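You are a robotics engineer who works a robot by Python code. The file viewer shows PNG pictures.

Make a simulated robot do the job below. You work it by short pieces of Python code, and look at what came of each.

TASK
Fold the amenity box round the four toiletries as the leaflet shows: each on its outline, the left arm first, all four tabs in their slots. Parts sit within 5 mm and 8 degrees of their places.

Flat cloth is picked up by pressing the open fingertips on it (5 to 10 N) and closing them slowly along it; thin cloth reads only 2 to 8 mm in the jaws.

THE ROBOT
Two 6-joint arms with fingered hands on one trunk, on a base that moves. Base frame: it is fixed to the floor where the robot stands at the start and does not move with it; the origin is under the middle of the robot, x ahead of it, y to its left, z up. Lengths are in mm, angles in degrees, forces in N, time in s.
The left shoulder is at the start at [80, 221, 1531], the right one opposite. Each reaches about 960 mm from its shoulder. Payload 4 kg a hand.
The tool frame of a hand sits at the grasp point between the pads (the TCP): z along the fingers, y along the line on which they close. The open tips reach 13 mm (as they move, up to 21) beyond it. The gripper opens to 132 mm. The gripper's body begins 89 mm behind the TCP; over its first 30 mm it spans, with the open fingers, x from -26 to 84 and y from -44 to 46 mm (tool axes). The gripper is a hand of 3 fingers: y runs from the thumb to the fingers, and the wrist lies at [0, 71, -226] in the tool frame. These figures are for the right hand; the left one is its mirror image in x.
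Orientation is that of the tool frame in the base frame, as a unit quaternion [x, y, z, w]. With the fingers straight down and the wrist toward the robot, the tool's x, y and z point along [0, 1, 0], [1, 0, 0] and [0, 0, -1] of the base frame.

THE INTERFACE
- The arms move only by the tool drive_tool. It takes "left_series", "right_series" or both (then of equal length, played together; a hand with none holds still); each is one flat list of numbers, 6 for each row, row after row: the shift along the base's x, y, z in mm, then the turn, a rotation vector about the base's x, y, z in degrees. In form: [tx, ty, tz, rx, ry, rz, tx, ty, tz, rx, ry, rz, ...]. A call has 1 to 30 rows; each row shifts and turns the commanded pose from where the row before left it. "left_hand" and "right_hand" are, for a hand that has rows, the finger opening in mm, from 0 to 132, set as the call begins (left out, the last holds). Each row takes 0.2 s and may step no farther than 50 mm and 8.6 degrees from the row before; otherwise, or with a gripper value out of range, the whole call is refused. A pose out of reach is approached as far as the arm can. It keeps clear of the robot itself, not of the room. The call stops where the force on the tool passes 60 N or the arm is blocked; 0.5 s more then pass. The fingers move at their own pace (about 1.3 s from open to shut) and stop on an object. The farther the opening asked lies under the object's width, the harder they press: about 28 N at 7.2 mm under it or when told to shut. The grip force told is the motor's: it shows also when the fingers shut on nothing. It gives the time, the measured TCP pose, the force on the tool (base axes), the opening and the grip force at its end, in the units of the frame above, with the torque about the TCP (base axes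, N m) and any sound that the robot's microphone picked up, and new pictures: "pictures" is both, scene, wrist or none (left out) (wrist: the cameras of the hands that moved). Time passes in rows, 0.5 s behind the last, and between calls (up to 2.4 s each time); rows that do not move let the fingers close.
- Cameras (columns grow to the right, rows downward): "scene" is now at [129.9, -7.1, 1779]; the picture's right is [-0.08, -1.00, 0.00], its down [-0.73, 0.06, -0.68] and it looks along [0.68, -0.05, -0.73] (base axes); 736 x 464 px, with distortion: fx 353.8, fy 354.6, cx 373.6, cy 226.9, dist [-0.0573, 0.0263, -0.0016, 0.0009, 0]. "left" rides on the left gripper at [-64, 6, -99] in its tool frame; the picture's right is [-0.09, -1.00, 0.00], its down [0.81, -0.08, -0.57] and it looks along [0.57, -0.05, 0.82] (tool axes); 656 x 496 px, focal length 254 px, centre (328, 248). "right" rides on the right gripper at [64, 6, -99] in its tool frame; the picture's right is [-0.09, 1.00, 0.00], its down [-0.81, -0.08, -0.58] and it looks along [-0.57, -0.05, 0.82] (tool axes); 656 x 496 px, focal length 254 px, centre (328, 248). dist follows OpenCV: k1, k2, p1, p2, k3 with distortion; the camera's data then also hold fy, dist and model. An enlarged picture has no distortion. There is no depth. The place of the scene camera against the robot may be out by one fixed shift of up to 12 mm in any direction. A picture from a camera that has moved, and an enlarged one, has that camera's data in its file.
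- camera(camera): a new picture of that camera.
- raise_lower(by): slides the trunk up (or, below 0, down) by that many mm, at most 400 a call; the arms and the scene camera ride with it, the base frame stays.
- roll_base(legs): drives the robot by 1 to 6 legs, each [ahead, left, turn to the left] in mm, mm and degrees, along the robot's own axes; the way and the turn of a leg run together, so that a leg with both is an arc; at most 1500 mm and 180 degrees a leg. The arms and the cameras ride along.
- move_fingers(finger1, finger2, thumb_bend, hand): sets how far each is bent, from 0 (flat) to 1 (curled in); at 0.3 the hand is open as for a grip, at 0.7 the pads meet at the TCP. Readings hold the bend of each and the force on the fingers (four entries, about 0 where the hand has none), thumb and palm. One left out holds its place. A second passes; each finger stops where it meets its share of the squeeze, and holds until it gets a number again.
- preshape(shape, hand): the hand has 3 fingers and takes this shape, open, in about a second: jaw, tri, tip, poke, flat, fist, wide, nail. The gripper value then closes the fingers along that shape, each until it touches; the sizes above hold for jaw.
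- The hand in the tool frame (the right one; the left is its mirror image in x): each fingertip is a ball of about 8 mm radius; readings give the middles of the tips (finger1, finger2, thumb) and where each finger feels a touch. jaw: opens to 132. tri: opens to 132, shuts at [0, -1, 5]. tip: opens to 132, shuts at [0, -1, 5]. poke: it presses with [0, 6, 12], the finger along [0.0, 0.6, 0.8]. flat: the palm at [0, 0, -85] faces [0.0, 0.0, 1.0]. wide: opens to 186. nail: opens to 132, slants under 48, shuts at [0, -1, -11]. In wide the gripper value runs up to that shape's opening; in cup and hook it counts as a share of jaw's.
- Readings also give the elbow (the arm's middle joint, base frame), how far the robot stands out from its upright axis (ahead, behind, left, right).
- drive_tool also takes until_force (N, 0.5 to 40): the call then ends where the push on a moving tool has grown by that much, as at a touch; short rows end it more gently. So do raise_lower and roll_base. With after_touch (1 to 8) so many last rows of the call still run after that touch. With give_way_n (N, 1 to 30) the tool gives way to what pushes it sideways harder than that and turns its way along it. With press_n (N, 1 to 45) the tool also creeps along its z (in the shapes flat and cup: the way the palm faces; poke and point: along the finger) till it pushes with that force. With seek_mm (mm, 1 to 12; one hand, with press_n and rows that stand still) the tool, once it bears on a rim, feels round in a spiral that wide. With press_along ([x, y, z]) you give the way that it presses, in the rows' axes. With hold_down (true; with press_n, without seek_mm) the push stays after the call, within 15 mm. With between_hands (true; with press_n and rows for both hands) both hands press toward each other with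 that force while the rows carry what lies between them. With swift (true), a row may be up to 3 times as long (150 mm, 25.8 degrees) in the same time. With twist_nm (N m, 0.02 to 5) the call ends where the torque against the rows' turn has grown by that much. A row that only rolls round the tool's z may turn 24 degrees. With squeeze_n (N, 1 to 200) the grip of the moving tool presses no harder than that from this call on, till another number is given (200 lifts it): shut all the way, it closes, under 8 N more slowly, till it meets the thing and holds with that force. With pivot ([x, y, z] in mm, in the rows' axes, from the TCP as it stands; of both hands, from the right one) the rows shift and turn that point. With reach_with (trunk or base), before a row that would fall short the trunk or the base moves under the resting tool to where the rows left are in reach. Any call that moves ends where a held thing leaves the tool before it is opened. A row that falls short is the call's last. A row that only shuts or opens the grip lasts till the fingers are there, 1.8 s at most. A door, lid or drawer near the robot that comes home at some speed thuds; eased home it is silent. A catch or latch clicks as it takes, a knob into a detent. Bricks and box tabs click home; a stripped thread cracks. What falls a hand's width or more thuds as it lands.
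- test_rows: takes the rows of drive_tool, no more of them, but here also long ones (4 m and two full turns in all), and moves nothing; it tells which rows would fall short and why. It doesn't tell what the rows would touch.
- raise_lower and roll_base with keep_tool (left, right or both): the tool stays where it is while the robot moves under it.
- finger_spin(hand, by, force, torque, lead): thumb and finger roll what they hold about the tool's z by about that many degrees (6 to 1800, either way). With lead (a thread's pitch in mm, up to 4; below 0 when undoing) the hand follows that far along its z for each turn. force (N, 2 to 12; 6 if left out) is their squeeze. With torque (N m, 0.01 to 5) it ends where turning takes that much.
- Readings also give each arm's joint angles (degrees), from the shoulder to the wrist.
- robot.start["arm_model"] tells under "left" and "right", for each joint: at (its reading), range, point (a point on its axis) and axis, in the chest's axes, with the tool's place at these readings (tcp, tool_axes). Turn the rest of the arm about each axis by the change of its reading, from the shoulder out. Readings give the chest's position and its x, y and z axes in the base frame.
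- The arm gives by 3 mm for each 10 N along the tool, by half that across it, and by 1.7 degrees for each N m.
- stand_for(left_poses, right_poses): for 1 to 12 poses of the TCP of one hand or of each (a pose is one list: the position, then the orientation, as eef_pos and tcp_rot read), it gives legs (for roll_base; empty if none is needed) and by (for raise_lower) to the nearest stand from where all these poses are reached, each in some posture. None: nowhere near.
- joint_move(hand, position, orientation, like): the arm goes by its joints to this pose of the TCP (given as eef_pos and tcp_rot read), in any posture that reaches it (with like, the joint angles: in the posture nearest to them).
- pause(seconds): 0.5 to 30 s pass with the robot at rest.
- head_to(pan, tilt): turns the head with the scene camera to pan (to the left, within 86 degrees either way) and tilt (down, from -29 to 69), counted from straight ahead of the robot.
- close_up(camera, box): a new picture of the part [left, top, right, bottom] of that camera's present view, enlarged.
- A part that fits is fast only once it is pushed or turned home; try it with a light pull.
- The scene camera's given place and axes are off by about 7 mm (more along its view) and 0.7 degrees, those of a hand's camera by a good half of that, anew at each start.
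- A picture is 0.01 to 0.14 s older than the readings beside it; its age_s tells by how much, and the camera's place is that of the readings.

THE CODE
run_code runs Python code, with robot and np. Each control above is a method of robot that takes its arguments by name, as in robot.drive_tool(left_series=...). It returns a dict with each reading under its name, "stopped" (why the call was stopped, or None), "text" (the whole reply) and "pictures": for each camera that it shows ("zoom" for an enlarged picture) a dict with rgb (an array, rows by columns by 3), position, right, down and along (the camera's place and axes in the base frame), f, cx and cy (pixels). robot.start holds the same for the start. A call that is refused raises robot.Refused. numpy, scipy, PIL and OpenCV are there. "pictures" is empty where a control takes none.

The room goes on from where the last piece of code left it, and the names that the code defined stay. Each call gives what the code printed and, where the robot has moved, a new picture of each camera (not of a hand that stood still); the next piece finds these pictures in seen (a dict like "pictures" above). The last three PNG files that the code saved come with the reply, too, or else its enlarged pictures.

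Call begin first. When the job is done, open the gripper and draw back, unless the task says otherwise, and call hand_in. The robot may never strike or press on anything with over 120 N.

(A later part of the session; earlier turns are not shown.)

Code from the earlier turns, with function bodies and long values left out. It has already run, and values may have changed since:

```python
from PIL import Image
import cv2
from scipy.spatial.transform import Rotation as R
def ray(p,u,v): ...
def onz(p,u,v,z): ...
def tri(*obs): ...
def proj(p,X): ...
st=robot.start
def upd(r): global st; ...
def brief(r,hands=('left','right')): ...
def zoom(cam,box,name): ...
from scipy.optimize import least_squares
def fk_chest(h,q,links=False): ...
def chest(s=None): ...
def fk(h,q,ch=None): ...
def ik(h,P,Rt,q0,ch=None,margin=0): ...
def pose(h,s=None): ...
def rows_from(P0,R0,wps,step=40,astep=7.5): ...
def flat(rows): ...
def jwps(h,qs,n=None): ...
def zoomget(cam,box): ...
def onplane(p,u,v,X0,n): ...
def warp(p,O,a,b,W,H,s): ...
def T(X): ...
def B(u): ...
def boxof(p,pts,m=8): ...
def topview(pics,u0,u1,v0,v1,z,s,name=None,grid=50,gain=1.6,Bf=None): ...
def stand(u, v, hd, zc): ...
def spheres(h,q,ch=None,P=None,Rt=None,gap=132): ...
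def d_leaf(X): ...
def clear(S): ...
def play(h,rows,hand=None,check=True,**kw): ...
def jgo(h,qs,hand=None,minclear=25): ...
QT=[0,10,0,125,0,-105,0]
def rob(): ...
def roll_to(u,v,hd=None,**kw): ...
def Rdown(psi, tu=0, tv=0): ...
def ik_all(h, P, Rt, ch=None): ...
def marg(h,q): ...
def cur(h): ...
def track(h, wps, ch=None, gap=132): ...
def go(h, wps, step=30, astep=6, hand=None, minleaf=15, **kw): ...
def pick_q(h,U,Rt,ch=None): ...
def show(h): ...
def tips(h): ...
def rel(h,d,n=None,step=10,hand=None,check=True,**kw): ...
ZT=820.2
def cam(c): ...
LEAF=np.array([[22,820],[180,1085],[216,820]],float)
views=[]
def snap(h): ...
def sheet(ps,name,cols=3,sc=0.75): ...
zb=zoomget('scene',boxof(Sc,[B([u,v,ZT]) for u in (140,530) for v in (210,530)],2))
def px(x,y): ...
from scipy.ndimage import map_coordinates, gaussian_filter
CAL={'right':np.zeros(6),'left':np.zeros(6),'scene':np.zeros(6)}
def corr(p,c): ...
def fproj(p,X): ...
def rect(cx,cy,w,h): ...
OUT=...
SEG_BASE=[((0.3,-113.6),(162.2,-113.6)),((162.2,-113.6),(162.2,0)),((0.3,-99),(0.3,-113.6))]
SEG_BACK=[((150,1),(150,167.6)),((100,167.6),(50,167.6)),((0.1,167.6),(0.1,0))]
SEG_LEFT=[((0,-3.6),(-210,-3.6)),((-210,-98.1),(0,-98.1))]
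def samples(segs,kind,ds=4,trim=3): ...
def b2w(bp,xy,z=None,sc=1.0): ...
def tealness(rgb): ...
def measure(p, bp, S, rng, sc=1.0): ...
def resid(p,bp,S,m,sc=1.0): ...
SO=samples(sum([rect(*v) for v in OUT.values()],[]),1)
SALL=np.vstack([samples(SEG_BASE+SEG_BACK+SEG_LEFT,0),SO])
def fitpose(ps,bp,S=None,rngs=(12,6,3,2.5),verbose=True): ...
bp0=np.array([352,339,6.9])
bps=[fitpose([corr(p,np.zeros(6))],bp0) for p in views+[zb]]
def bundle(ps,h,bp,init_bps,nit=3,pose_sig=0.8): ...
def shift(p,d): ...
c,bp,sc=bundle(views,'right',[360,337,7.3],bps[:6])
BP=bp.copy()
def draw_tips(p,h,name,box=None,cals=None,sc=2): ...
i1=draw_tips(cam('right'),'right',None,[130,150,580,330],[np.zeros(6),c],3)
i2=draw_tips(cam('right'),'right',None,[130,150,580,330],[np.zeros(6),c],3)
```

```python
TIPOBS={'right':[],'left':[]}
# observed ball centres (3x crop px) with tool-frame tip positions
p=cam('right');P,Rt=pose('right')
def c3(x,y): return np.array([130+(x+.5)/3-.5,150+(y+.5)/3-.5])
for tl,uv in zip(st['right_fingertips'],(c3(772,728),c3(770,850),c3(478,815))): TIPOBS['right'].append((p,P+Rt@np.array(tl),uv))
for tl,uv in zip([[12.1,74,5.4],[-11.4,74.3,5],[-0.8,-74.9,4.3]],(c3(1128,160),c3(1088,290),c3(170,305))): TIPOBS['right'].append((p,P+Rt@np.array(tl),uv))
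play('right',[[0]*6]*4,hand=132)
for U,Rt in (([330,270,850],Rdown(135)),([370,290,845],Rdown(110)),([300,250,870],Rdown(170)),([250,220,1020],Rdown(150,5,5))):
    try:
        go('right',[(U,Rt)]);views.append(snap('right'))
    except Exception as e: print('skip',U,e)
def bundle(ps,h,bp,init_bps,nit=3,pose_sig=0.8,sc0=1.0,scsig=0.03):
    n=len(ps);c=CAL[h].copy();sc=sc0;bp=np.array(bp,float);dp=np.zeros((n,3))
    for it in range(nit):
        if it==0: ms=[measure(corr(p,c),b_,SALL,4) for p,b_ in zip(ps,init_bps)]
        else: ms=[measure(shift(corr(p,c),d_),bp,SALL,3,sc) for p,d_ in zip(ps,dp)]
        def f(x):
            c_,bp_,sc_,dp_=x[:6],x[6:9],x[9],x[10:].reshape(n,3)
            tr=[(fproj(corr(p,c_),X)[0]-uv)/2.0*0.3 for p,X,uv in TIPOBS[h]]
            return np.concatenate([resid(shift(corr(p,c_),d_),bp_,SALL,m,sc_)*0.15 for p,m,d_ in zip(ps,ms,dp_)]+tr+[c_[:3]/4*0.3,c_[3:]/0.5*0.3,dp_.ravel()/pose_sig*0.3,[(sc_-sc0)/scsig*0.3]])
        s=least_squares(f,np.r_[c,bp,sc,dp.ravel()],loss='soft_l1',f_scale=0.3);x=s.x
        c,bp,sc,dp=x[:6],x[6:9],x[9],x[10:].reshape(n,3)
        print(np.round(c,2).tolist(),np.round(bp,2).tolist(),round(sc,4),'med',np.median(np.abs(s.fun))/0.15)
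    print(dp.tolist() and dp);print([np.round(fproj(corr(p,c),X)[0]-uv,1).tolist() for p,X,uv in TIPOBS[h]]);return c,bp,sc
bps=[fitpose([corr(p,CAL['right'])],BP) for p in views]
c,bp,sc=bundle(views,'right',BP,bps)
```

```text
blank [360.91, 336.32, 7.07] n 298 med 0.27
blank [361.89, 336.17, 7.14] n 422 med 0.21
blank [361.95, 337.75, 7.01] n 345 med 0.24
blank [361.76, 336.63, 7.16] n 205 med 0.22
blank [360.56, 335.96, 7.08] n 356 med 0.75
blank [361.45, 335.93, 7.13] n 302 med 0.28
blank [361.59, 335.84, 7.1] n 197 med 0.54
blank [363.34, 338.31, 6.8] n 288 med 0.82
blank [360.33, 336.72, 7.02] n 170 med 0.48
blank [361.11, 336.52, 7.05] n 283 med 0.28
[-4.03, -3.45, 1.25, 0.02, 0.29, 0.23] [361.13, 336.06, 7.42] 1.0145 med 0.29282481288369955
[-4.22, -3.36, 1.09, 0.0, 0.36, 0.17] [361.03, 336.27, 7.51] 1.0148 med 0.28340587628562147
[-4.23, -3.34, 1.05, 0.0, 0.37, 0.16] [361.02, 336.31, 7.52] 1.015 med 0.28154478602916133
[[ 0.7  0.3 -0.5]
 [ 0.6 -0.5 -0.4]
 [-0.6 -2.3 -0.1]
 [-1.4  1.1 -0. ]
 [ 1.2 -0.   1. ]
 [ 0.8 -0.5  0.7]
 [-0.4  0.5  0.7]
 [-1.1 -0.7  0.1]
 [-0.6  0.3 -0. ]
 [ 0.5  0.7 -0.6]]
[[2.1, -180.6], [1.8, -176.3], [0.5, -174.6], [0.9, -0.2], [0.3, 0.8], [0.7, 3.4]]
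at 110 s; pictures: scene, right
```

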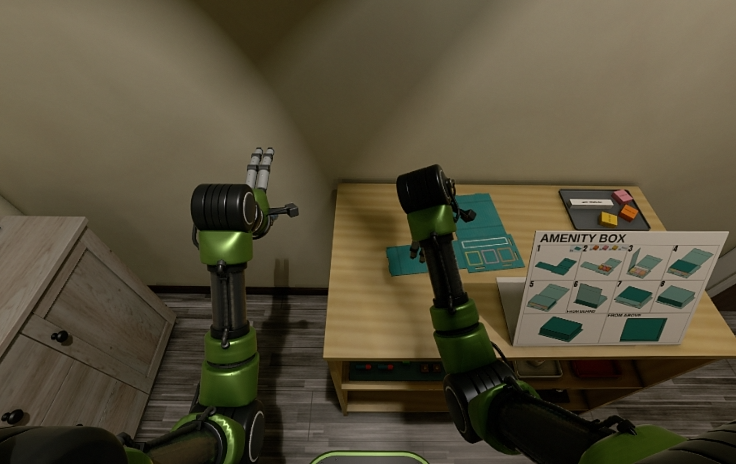

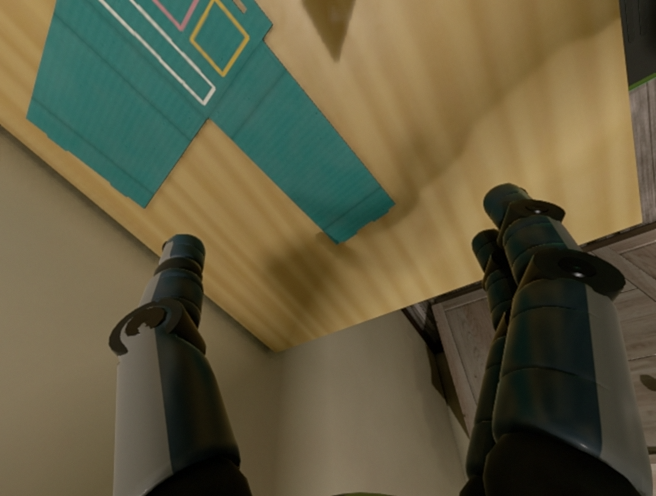

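```python
TIPOBS['right']=[(p,X,uv-(np.array([0,180]) if i<3 else 0)) for i,(p,X,uv) in enumerate(TIPOBS['right'])]
c,bp,sc=bundle(views,'right',BP,bps)
CAL['right']=c.copy();BP=bp.copy();SC=sc
def scl(segs): return [tuple(tuple(np.array(p)*SC) for p in s) for s in segs]
OUT={k:tuple(np.array(v)*SC) for k,v in OUT.items()}
SEG_BASE,SEG_BACK,SEG_LEFT=scl(SEG_BASE),scl(SEG_BACK),scl(SEG_LEFT)
SO=samples(sum([rect(*v) for v in OUT.values()],[]),1)
SALL=np.vstack([samples(SEG_BASE+SEG_BACK+SEG_LEFT,0),SO])
print({k:np.round(v,1).tolist() for k,v in OUT.items()})
# scene camera: mount error from the blank
m=measure(corr(zb,np.zeros(6)),bps_s:=fitpose([corr(zb,np.zeros(6))],[352,339,6.9]),SALL,4)
s=least_squares(lambda x:np.r_[resid(corr(zb,x),BP,SALL,m)*0.3,x[:3]/8*0.3,x[3:]/0.7*0.3],np.zeros(6),loss='soft_l1',f_scale=0.3)
print(s.x.round(2).tolist(),np.median(np.abs(s.fun))/0.3);CAL['scene']=s.x
def cam(c):
    p=robot.camera(camera=c)['pictures'][c];return corr(p,CAL[c])
def zoomc(c,pts,m=4):
    p0=corr(robot.camera(camera=c)['pictures'][c],CAL[c]);bx=boxof(p0,pts,m);Hh,Ww=p0['rgb'].shape[:2]
    bx=[max(0,bx[0]),max(0,bx[1]),min(Ww,bx[2]),min(Hh,bx[3])]
    return corr(zoomget(c,bx),CAL[c])
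def snap(h):
    upd(robot.pause(seconds=0.5));p=cam(h);p['tool']=pose(h);return p
Sc=cam('scene');_=topview([Sc],-30,1030,-30,620,ZT,1.3,'a.png')
```

```text
[-4.15, -2.23, 1.21, 0.03, 0.34, 0.17] [360.54, 337.2, 7.51] 1.0176 med 0.2902306367547473
[-4.34, -2.17, 1.01, 0.02, 0.41, 0.11] [360.49, 337.38, 7.59] 1.0178 med 0.2837957520898644
[-4.36, -2.16, 0.99, 0.02, 0.42, 0.1] [360.48, 337.41, 7.6] 1.018 med 0.27985472720097626
[[ 0.7  0.2 -0.6]
 [ 0.3 -0.7 -0.3]
 [-1.1 -2.  -0.3]
 [-1.1  1.   0.1]
 [ 1.   0.1  0.7]
 [ 0.4 -0.2  0.5]
 [-0.3  0.4  0.5]
 [-1.3 -0.6 -0.2]
 [-0.   0.2 -0.1]
 [ 0.7  0.6 -0.4]]
[[2.2, -3.0], [1.7, 1.5], [0.6, 3.0], [0.8, -2.6], [0.1, -1.4], [0.7, 1.0]]
{'white': [77.2, -21.6, 134.2, 22.0], 'yellow': [29.2, -69.8, 37.8, 43.6], 'pink': [77.4, -69.8, 37.8, 43.6], 'orange': [125.5, -69.8, 37.8, 43.6]}
blank [349.73, 339.64, 6.83] n 424 med 0.56
[8.09, 7.39, -16.33, 0.17, -0.18, -0.74] 0.14240710116181457
at 110 s; pictures: a.png
```

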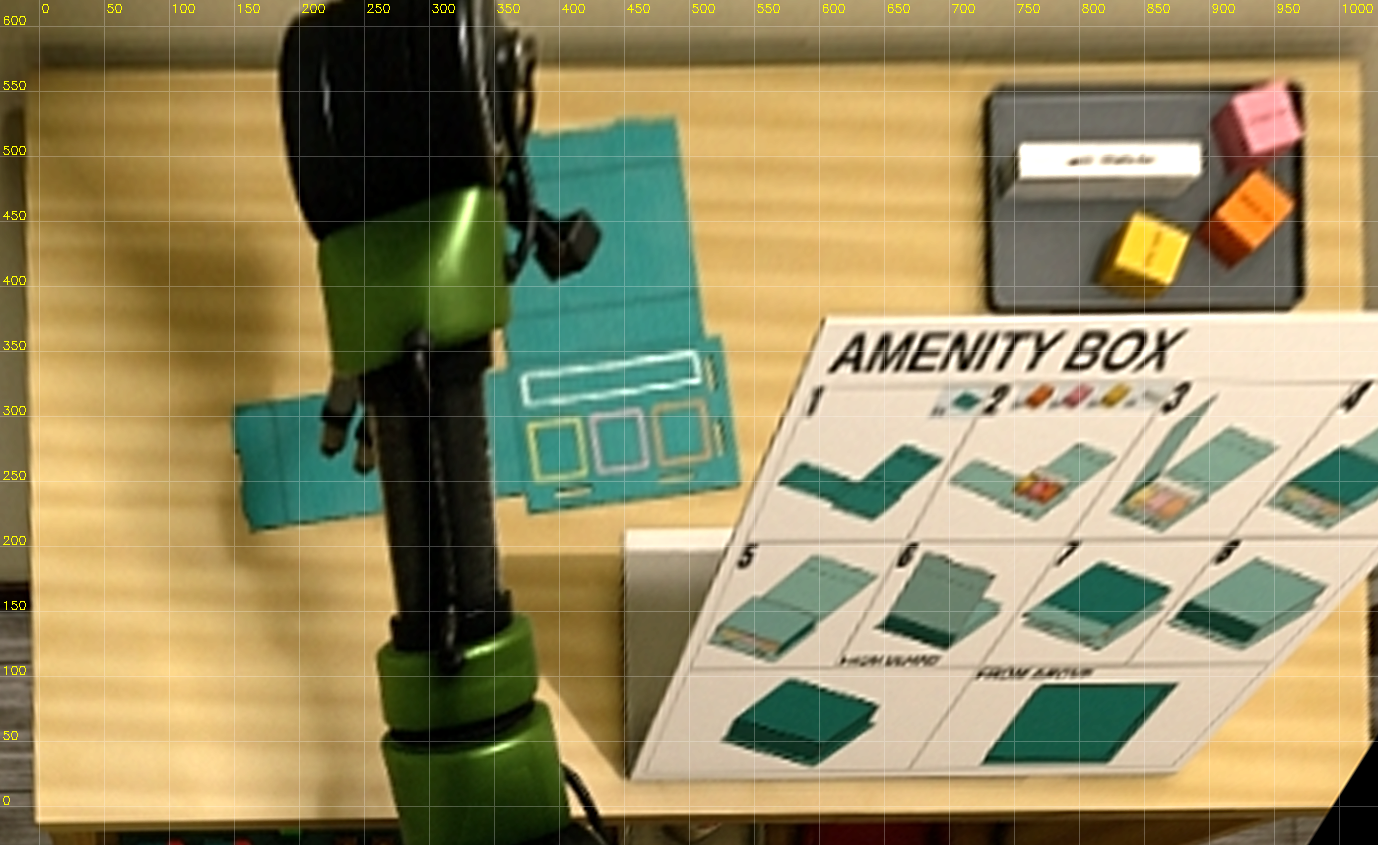

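```python
def d_leaf(X):
    U=T(X);du=np.maximum(0,np.maximum(445-U[:,0],U[:,0]-875));p=U[:,1:3];d=np.full(len(U),1e9);ins=np.ones(len(U),bool)
    for i in range(3):
        a_,b_=LEAF[i],LEAF[(i+1)%3];e=b_-a_;t=np.clip((p-a_)@e/(e@e),0,1);d=np.minimum(d,np.linalg.norm(p-a_-t[:,None]*e,axis=1))
        ins&=(e[0]*(p[:,1]-a_[1])-e[1]*(p[:,0]-a_[0]))<0
    d[ins]=0;return np.hypot(du,d)
LEAF=np.array([[18,820],[182,1088],[216,820]],float)
def bl(x,y,z=0,bp=None): return T(b2w(BP if bp is None else bp,[[x,y,z]]))[0]
def press_on(h,U,Rt,gap=30,f=4,ztop=2):
    Uc,_=cur(h);zt=ZT+ztop+14
    go(h,[([U[0],U[1],max(zt+25,min(Uc[2],zt+60))],Rt),([U[0],U[1],zt+8],Rt)],hand=gap)
    rel(h,[0,0,-16],step=2,until_force=2.0,check=False)
    return play(h,[[0]*6]*3,press_n=f)
press_on('right',bl(10,-30),Rdown(135),f=3);show('right');print(st['right_finger forces'])
r=rel('right',[-60,0,0],step=5,press_n=3);show('right');print(r['right_finger forces'])
def look(guess,h='right',**kw):
    global BP
    Sc=cam('scene');z=zoomc('scene',b2w(guess,[[-215,-120],[170,-120],[170,175],[-215,175]]),25)
    BP=fitpose([z],guess,rngs=(30,15,8,4,2.5),**kw);return z
z=look(BP+[-40,0,0])
```

```text
STOP stopped in row 7 (right hand): the force on the tool changed by as much as was asked; the commanded pose now lies on the row's line, as far along as the tool got
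right U [376.3 310.  837.4] z [0.002, 0.002, -1.0] y [-0.707, -0.708, -0.003] F [ 0.5 -0.7  3.6] gap 30.5 grip 0.1 stop None q [-0.0, 30.0, 0.0, 59.0, -31.0, -62.0, -126.0]
[0.6, 1.2, 0.0, 0.1, 1.5, 0.0]
right U [316.5 312.3 837.2] z [0.002, 0.0, -1.0] y [-0.707, -0.708, -0.002] F [0.6 0.5 2.5] gap 30.1 grip 0.0 stop None q [-6.0, 31.0, 0.0, 57.0, -34.0, -65.0, -120.0]
[0.9, 1.1, 0.0, 0.0, 0.2, 0.0]
blank [353.55, 338.21, 6.34] n 288 med 0.21
at 118 s; pictures: scene, right, 181_zoom.png
```

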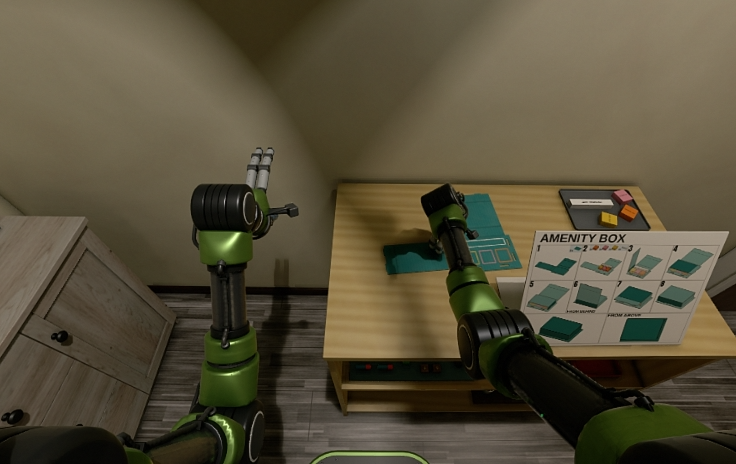

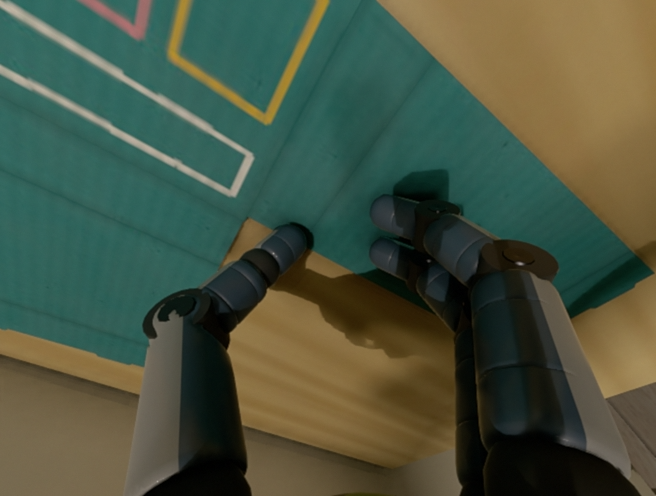

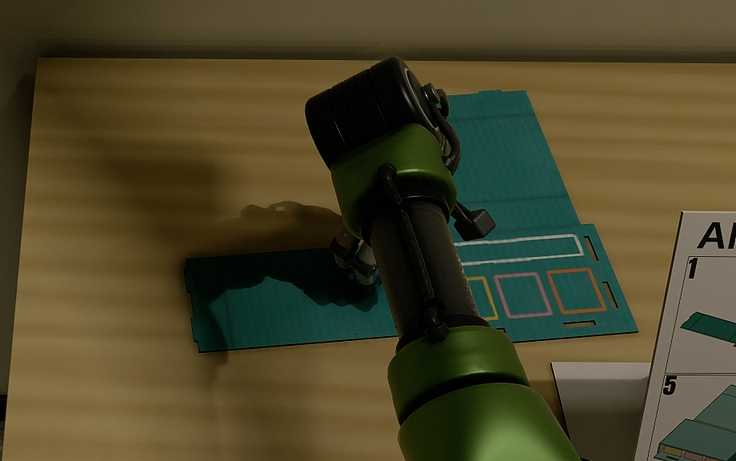

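```python
rel('right',[0,0,20])
press_on('right',bl(0,-8),Rdown(135),gap=132,f=5);show('right');print(st['right_finger forces'],st['right_fingertips'],st.get('right_touch'))
b0=BP.copy()
r=rel('right',[-50,0,0],step=5,press_n=5);show('right');print(r['right_finger forces'],st.get('right_touch'))
z=look(BP+[-35,0,0]);print(BP-b0)
```

```text
STOP stopped in row 8 (right hand): the force on the tool changed by as much as was asked; the commanded pose now lies on the row's line, as far along as the tool got
right U [353.4 329.5 834.6] z [0.002, -0.002, -1.0] y [-0.707, -0.708, -0.0] F [ 0.9 -0.5  5. ] gap 131.6 grip 0.0 stop None q [-3.0, 35.0, 0.0, 50.0, -33.0, -60.0, -122.0]
[1.4, 1.1, 0.0, 0.0, 1.9, 0.1] [[12.4, 74.0, 5.1], [-12.1, 74.5, 5.1], [-0.1, -75.5, 3.9]] [[11.8, 75.1, 12.0], [-12.2, 74.3, 11.7], [0.1, -75.7, 11.7]]
right U [304.5 330.8 834.3] z [0.002, -0.002, -1.0] y [-0.707, -0.708, -0.0] F [1.8 0.7 4.5] gap 131.8 grip 0.0 stop None q [-7.0, 36.0, 0.0, 48.0, -35.0, -62.0, -117.0]
[2.7, 1.1, 0.1, 0.0, 1.8, 0.0] [[11.9, 73.2, 11.3], [-12.0, 74.2, 11.8], [-0.3, -74.6, 11.5]]
blank [305.94, 339.38, 6.28] n 220 med 0.14
[-47.6   1.2  -0.1]
at 126 s; pictures: scene, right, 194_zoom.png
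```

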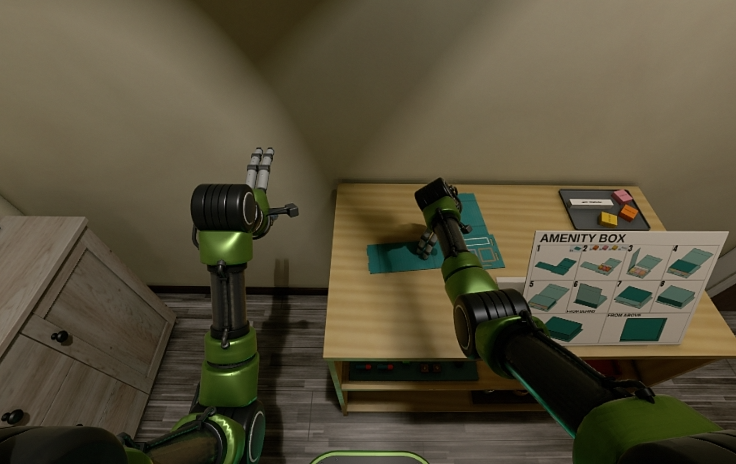

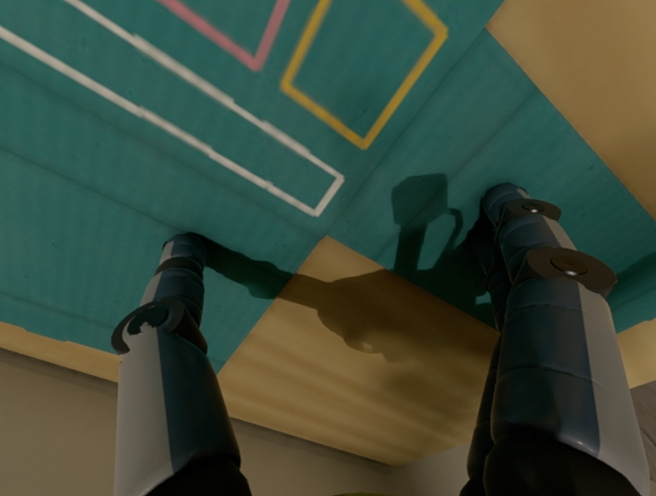

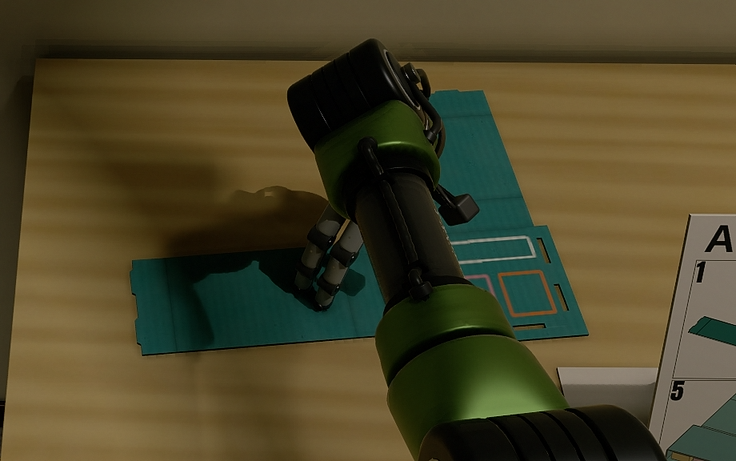

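```python
def drag_to(h,bp1,f=5,step=6):
    U,Rt=cur(h);da=bp1[2]-BP[2];Rz=R.from_euler('z',da,degrees=True).as_matrix()
    U1=np.r_[bp1[:2],0]+Rz@(U-np.r_[BP[:2],0])
    return go(h,[(U1,Rz@Rt)],step=step,astep=1.5,press_n=f)
drag_to('right',np.array([245,335,3.0]));z=look(np.array([245,335,3.0]));show('right')
drag_to('right',np.array([235,220,0.0]));z=look(np.array([235,220,0.0]));show('right')
```

```text
blank [246.32, 334.38, 3.22] n 217 med 0.13
right U [243.  325.3 834.9] z [-0.002, -0.002, -1.0] y [-0.747, -0.664, 0.003] F [ 1.1 -0.4  5.2] gap 131.3 grip 0.0 stop None q [-14.0, 39.0, 0.0, 44.0, -38.0, -66.0, -107.0]
blank [234.5, 221.92, -0.07] n 279 med 0.16
right U [229.4 211.6 836. ] z [-0.002, -0.0, -1.0] y [-0.787, -0.617, 0.002] F [0.4 1.8 5.7] gap 132.3 grip 0.1 stop None q [-18.0, 18.0, 0.0, 77.0, -38.0, -81.0, -109.0]
at 133 s; pictures: scene, right, 200_zoom.png, 205_zoom.png
```

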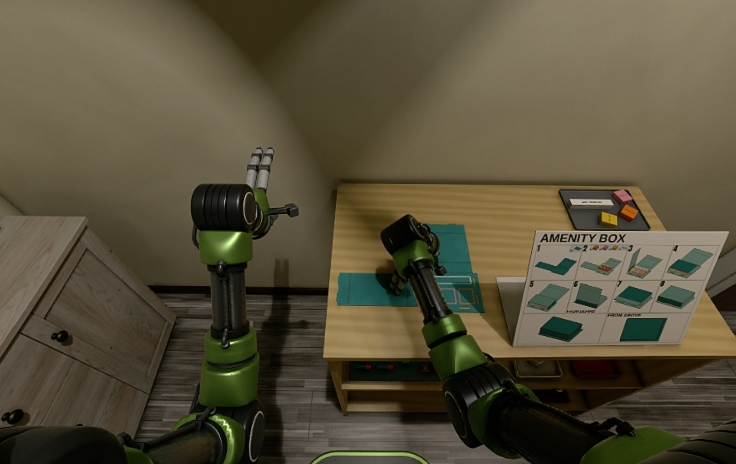

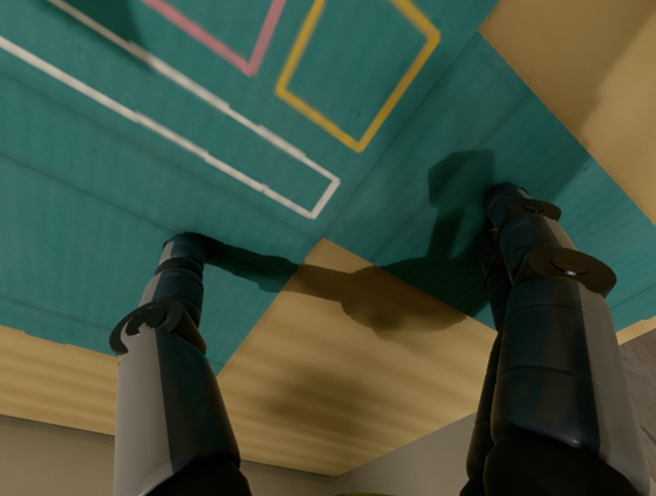

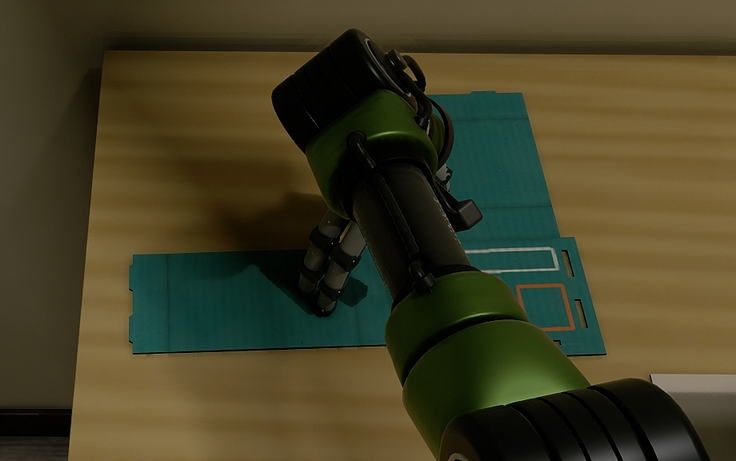

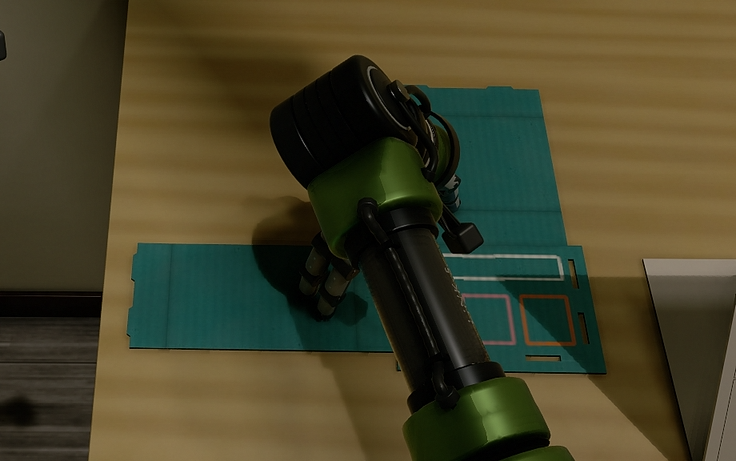

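```python
drag_to('right',np.array([165,150,0.0]));show('right')
rel('right',[0,0,60])
q=pick_q('right',[330,100,1000],Rdown(110));print(q)
go('right',[([330,100,1000],Rdown(110))])
z=look(np.array([165,150,0.0]))
_=topview([z],-80,400,-30,360,ZT+2,2.5,'a.png')
```

```text
right U [161.1 141.3 834.4] z [0.0, 0.0, -1.0] y [-0.788, -0.615, 0.0] F [2.1 1.4 6.5] gap 131.3 grip 0.0 stop None q [-29.0, 12.0, 0.0, 85.0, -39.0, -90.0, -102.0]
[  -9.7    8.4    0.   118.7  -42.9 -111.8 -122.4]
blank [166.88, 150.31, -0.18] n 417 med 0.18
at 140 s; pictures: scene, right, a.png
```

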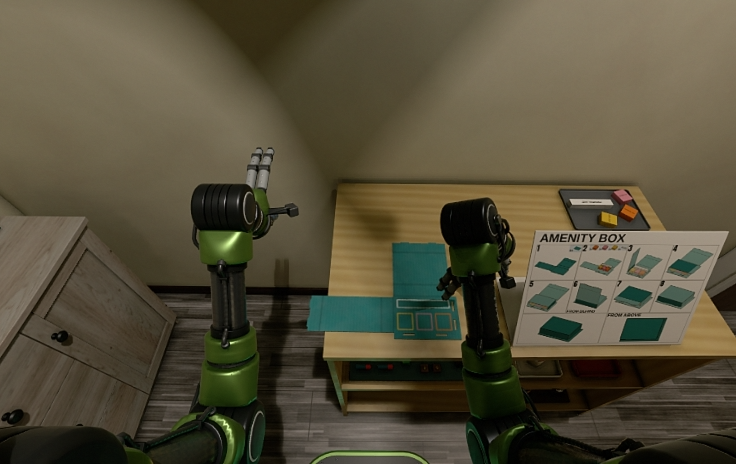

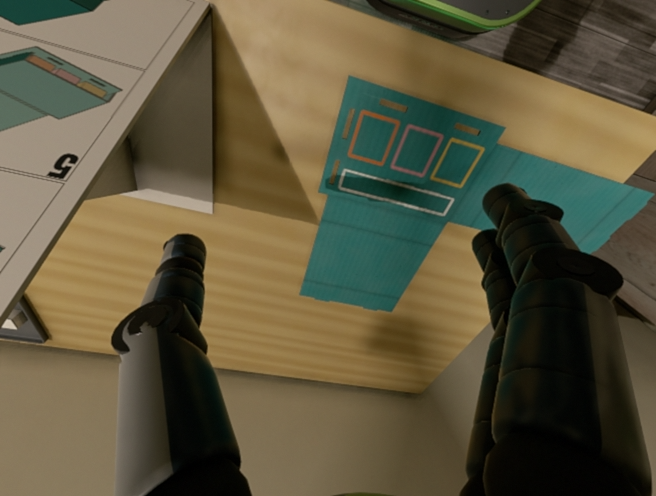

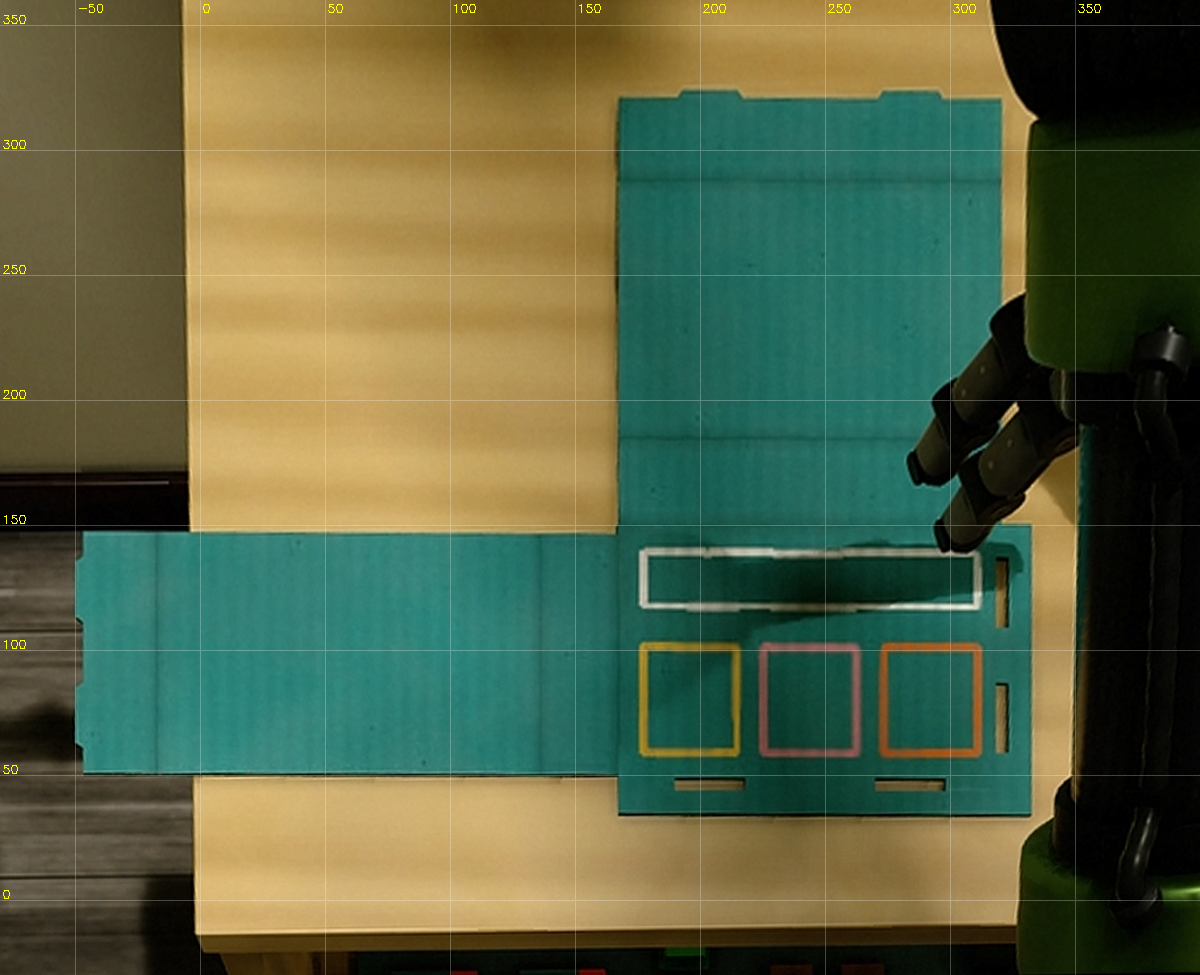

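```python
go('right',[([270,60,1020],None)])
upd(robot.raise_lower(by=70))
jgo('right',[[-12,10,0,125,-20,-105,-60],QT],minclear=15);show('right')
upd(robot.raise_lower(by=-30));print(st['chest position'],clear(spheres('right',st['right_joint angles'])))
q=pick_q('left',[120,30,980],Rdown(-120));print(q)
jgo('left',[q]);show('left')
lviews=[]
for U,Rt in (([120,30,980],Rdown(-120)),([170,40,900],Rdown(-110)),([170,100,860],Rdown(-135)),([120,100,930],Rdown(-165)),([60,120,960],Rdown(-170,15,0)),([60,10,930],Rdown(-100,10,15)),([150,60,850],Rdown(-100,0,10))):
    try:
        go('left',[(U,Rt)]);lviews.append(snap('left'))
    except Exception as e: print('skip',U,e)
sheet(lviews,'a.png',4,0.55)
go('left',[([120,40,930],Rdown(-120))])
pL=robot.camera(camera='left')['pictures']['left'];tl1=(pose('left'),np.array(st['left_fingertips']))
i1=draw_tips(pL,'left',None,[76,150,526,330],[np.zeros(6)],3)
play('left',[[0]*6]*6,hand=30)
pL2=robot.camera(camera='left')['pictures']['left'];tl2=(pose('left'),np.array(st['left_fingertips']))
i2=draw_tips(pL2,'left',None,[76,150,526,330],[np.zeros(6)],3)
Image.fromarray(np.vstack([i1,i2])).save('b.png')
```

```text
NOT IN REACH: right hand would fall short: row 2, 3 (row 2: joint 5 at its end (1 is at the shoulder); short by 19.0 mm and 0.0 degrees; the last pose is in reach with the trunk moved by 50.0 mm; with reach_with the robot looks for a place from which the rows are in reach)
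right fingertips at the last pose, as now bent (base frame): [[539.0, 85.0, 1013.0], [551.0, 105.0, 1013.0], [671.0, 15.0, 1014.0]]
Traceback (most recent call last):
  File "code37", line 2, in <module>
    go('right',[([270,60,1020],None)])
    ~~^^^^^^^^^^^^^^^^^^^^^^^^^^^^^^^^
  File "code17", line 20, in go
    return play(h,rows_from(P0,R0,W,step,astep),hand=hand,**kw)
  File "code14", line 9, in play
    print('NOT IN REACH:',t['text']);raise RuntimeError('reach')
                                     ^^^^^^^^^^^^^^^^^^^^^^^^^^^
RuntimeError: reach
at 140 s; pictures: scene
```

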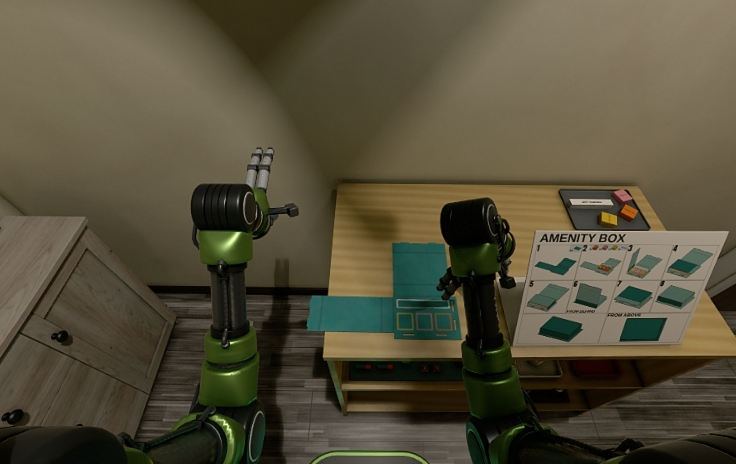

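```python
go('right',[([270,100,1000],Rdown(120))])
upd(robot.raise_lower(by=115))
jgo('right',[[-15,10,0,122,-20,-105,-60],QT],minclear=15);show('right')
upd(robot.raise_lower(by=-30));print(st['chest position'],clear(spheres('right',st['right_joint angles'])))
q=pick_q('left',[120,30,980],Rdown(-120));print(q)
jgo('left',[q]);show('left')
lviews=[]
for U,Rt in (([120,30,980],Rdown(-120)),([170,40,900],Rdown(-110)),([170,100,860],Rdown(-135)),([120,100,930],Rdown(-165)),([60,120,960],Rdown(-170,15,0)),([60,10,930],Rdown(-100,10,15)),([150,60,850],Rdown(-100,0,10))):
    try:
        go('left',[(U,Rt)]);lviews.append(snap('left'))
    except Exception as e: print('skip',U,e)
sheet(lviews,'a.png',4,0.55)
go('left',[([120,40,930],Rdown(-120))])
pL=robot.camera(camera='left')['pictures']['left'];tl1=(pose('left'),np.array(st['left_fingertips']))
i1=draw_tips(pL,'left',None,[76,150,526,330],[np.zeros(6)],3)
play('left',[[0]*6]*6,hand=30)
pL2=robot.camera(camera='left')['pictures']['left'];tl2=(pose('left'),np.array(st['left_fingertips']))
i2=draw_tips(pL2,'left',None,[76,150,526,330],[np.zeros(6)],3)
Image.fromarray(np.vstack([i1,i2])).save('b.png')
```

```text
right U [ 328.8  258.3 1238.9] z [-0.004, 0.941, -0.34] y [-0.008, 0.34, 0.941] F [ 0.1 -0.7 -0.1] gap 132.0 grip 0.0 stop None q [-0.0, 10.0, 0.0, 125.0, -0.0, -105.0, -0.0]
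[155.1, -84.9, 1498.8] {'leaf': 113, 'wall': 305, 'table': 305}
[ -44.1    7.2    0.   101.4  -42.6 -113.3  -91.8]
left U [121.3  35.7 978.2] z [0.003, 0.001, -1.0] y [0.867, -0.499, 0.002] F [ 0.3  0.1 -0.6] gap 131.8 grip 0.0 stop None q [-44.0, 7.0, 0.0, 101.0, -42.0, -113.0, -91.0]
at 172 s; pictures: scene, right, left, a.png, b.png
```

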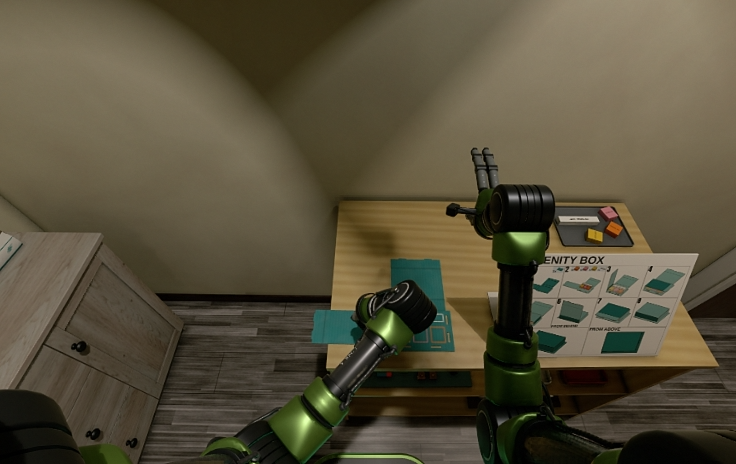

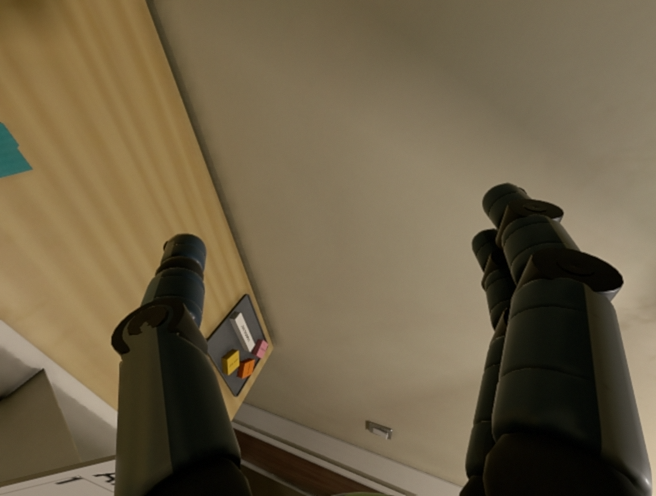

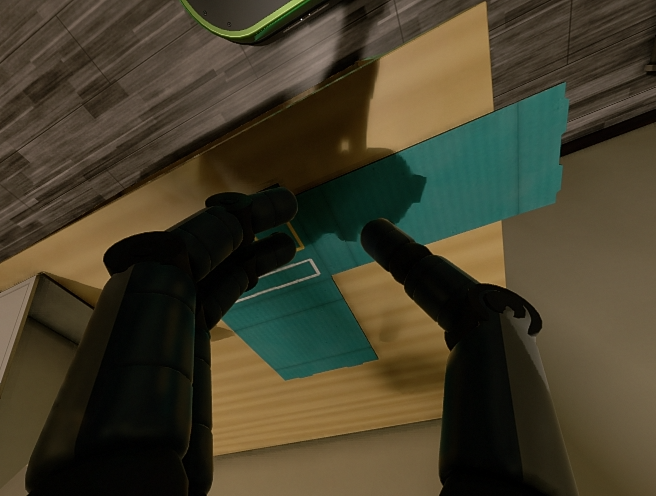

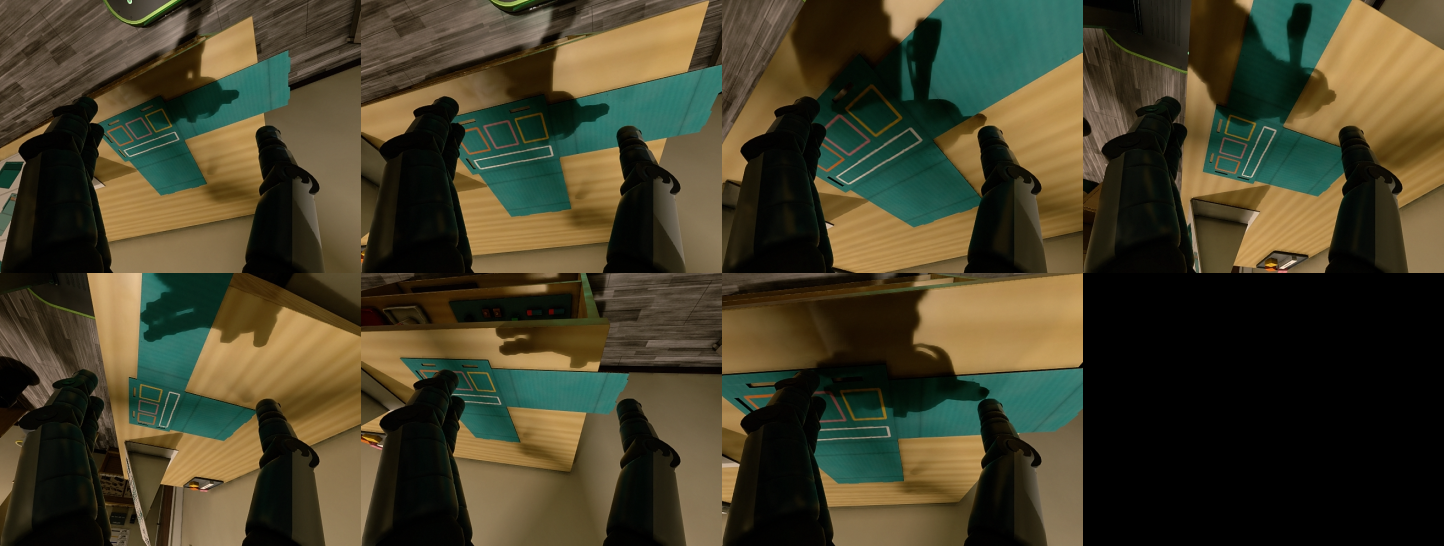

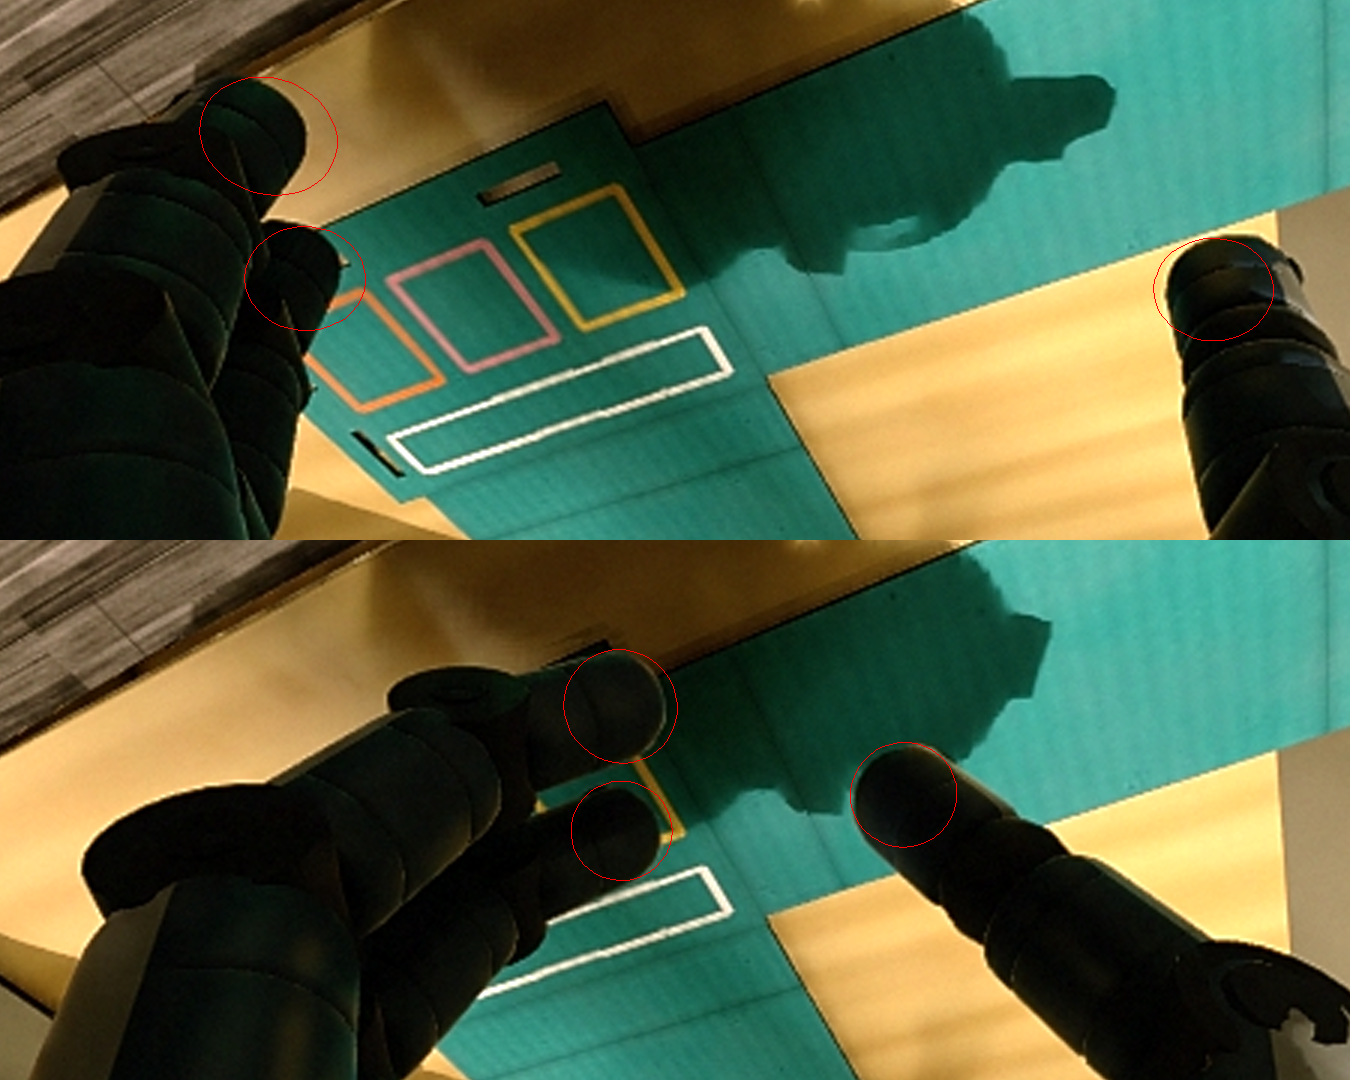

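```python
def c3l(x,y): return np.array([76+(x+.5)/3-.5,150+(y+.5)/3-.5])
TIPOBS['left']=[]
for pp,(ps_,tl),uvs in ((pL,tl1,(c3l(236,135),c3l(280,272),c3l(1228,288))),(pL2,tl2,(c3l(608,706-540),c3l(609,835-540),c3l(906,797-540)))):
    for t_,uv in zip(tl,uvs): TIPOBS['left'].append((pp,ps_[0]+ps_[1]@t_,uv))
lb=[fitpose([p],BP) for p in lviews]
c,bp,sc=bundle(lviews,'left',BP,lb,scsig=0.005);CAL['left']=c.copy();print(BP)
go('left',[([100,30,980],None)],hand=132)
upd(robot.raise_lower(by=30))
jgo('left',[[-20,10,0,120,-20,-105,-40],QT]);show('left')
r=upd(robot.head_to(pan=-55,tilt=35))
```

```text
blank [168.83, 151.36, -1.03] n 395 med 0.59
blank [167.62, 153.89, -0.64] n 289 med 0.56
blank [173.37, 153.67, -1.53] n 223 med 0.56
blank [171.64, 152.24, -1.41] n 311 med 0.62
blank [167.41, 150.74, -1.1] n 383 med 0.28
blank [170.11, 151.36, -1.15] n 330 med 0.26
blank [166.85, 151.9, -0.54] n 225 med 0.56
[0.69, -0.79, 6.15, -0.04, -0.03, -0.07] [167.17, 152.03, -0.93] 0.9932 med 0.2212876431728325
[0.61, -0.76, 6.19, -0.03, -0.02, -0.08] [167.1, 151.98, -0.93] 0.9939 med 0.22733631430653903
[0.62, -0.74, 6.18, -0.02, -0.02, -0.08] [167.09, 151.97, -0.92] 0.9939 med 0.22763125603866505
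[[ 0.7  0.2  0. ]
 [ 0.1 -0.3 -1.4]
 [-0.4 -0.2 -1. ]
 [-0.7  0.2 -0.9]
 [-0.2  0.6  1.1]
 [-0.2  0.2  0.7]
 [ 1.8 -0.9  0.3]]
[[0.8, -1.0], [-0.1, 3.0], [1.0, 1.9], [0.4, -0.7], [0.8, -0.3], [0.2, 0.0]]
[166.9 150.3  -0.2]
left U [-112.3  254.1 1234.8] z [0.002, 0.941, -0.34] y [-0.001, 0.34, 0.941] F [-0.3  0.5 -0.3] gap 131.1 grip 0.1 stop None q [0.0, 10.0, 0.0, 125.0, 0.0, -105.0, -0.0]
at 180 s; pictures: scene, right, left
```

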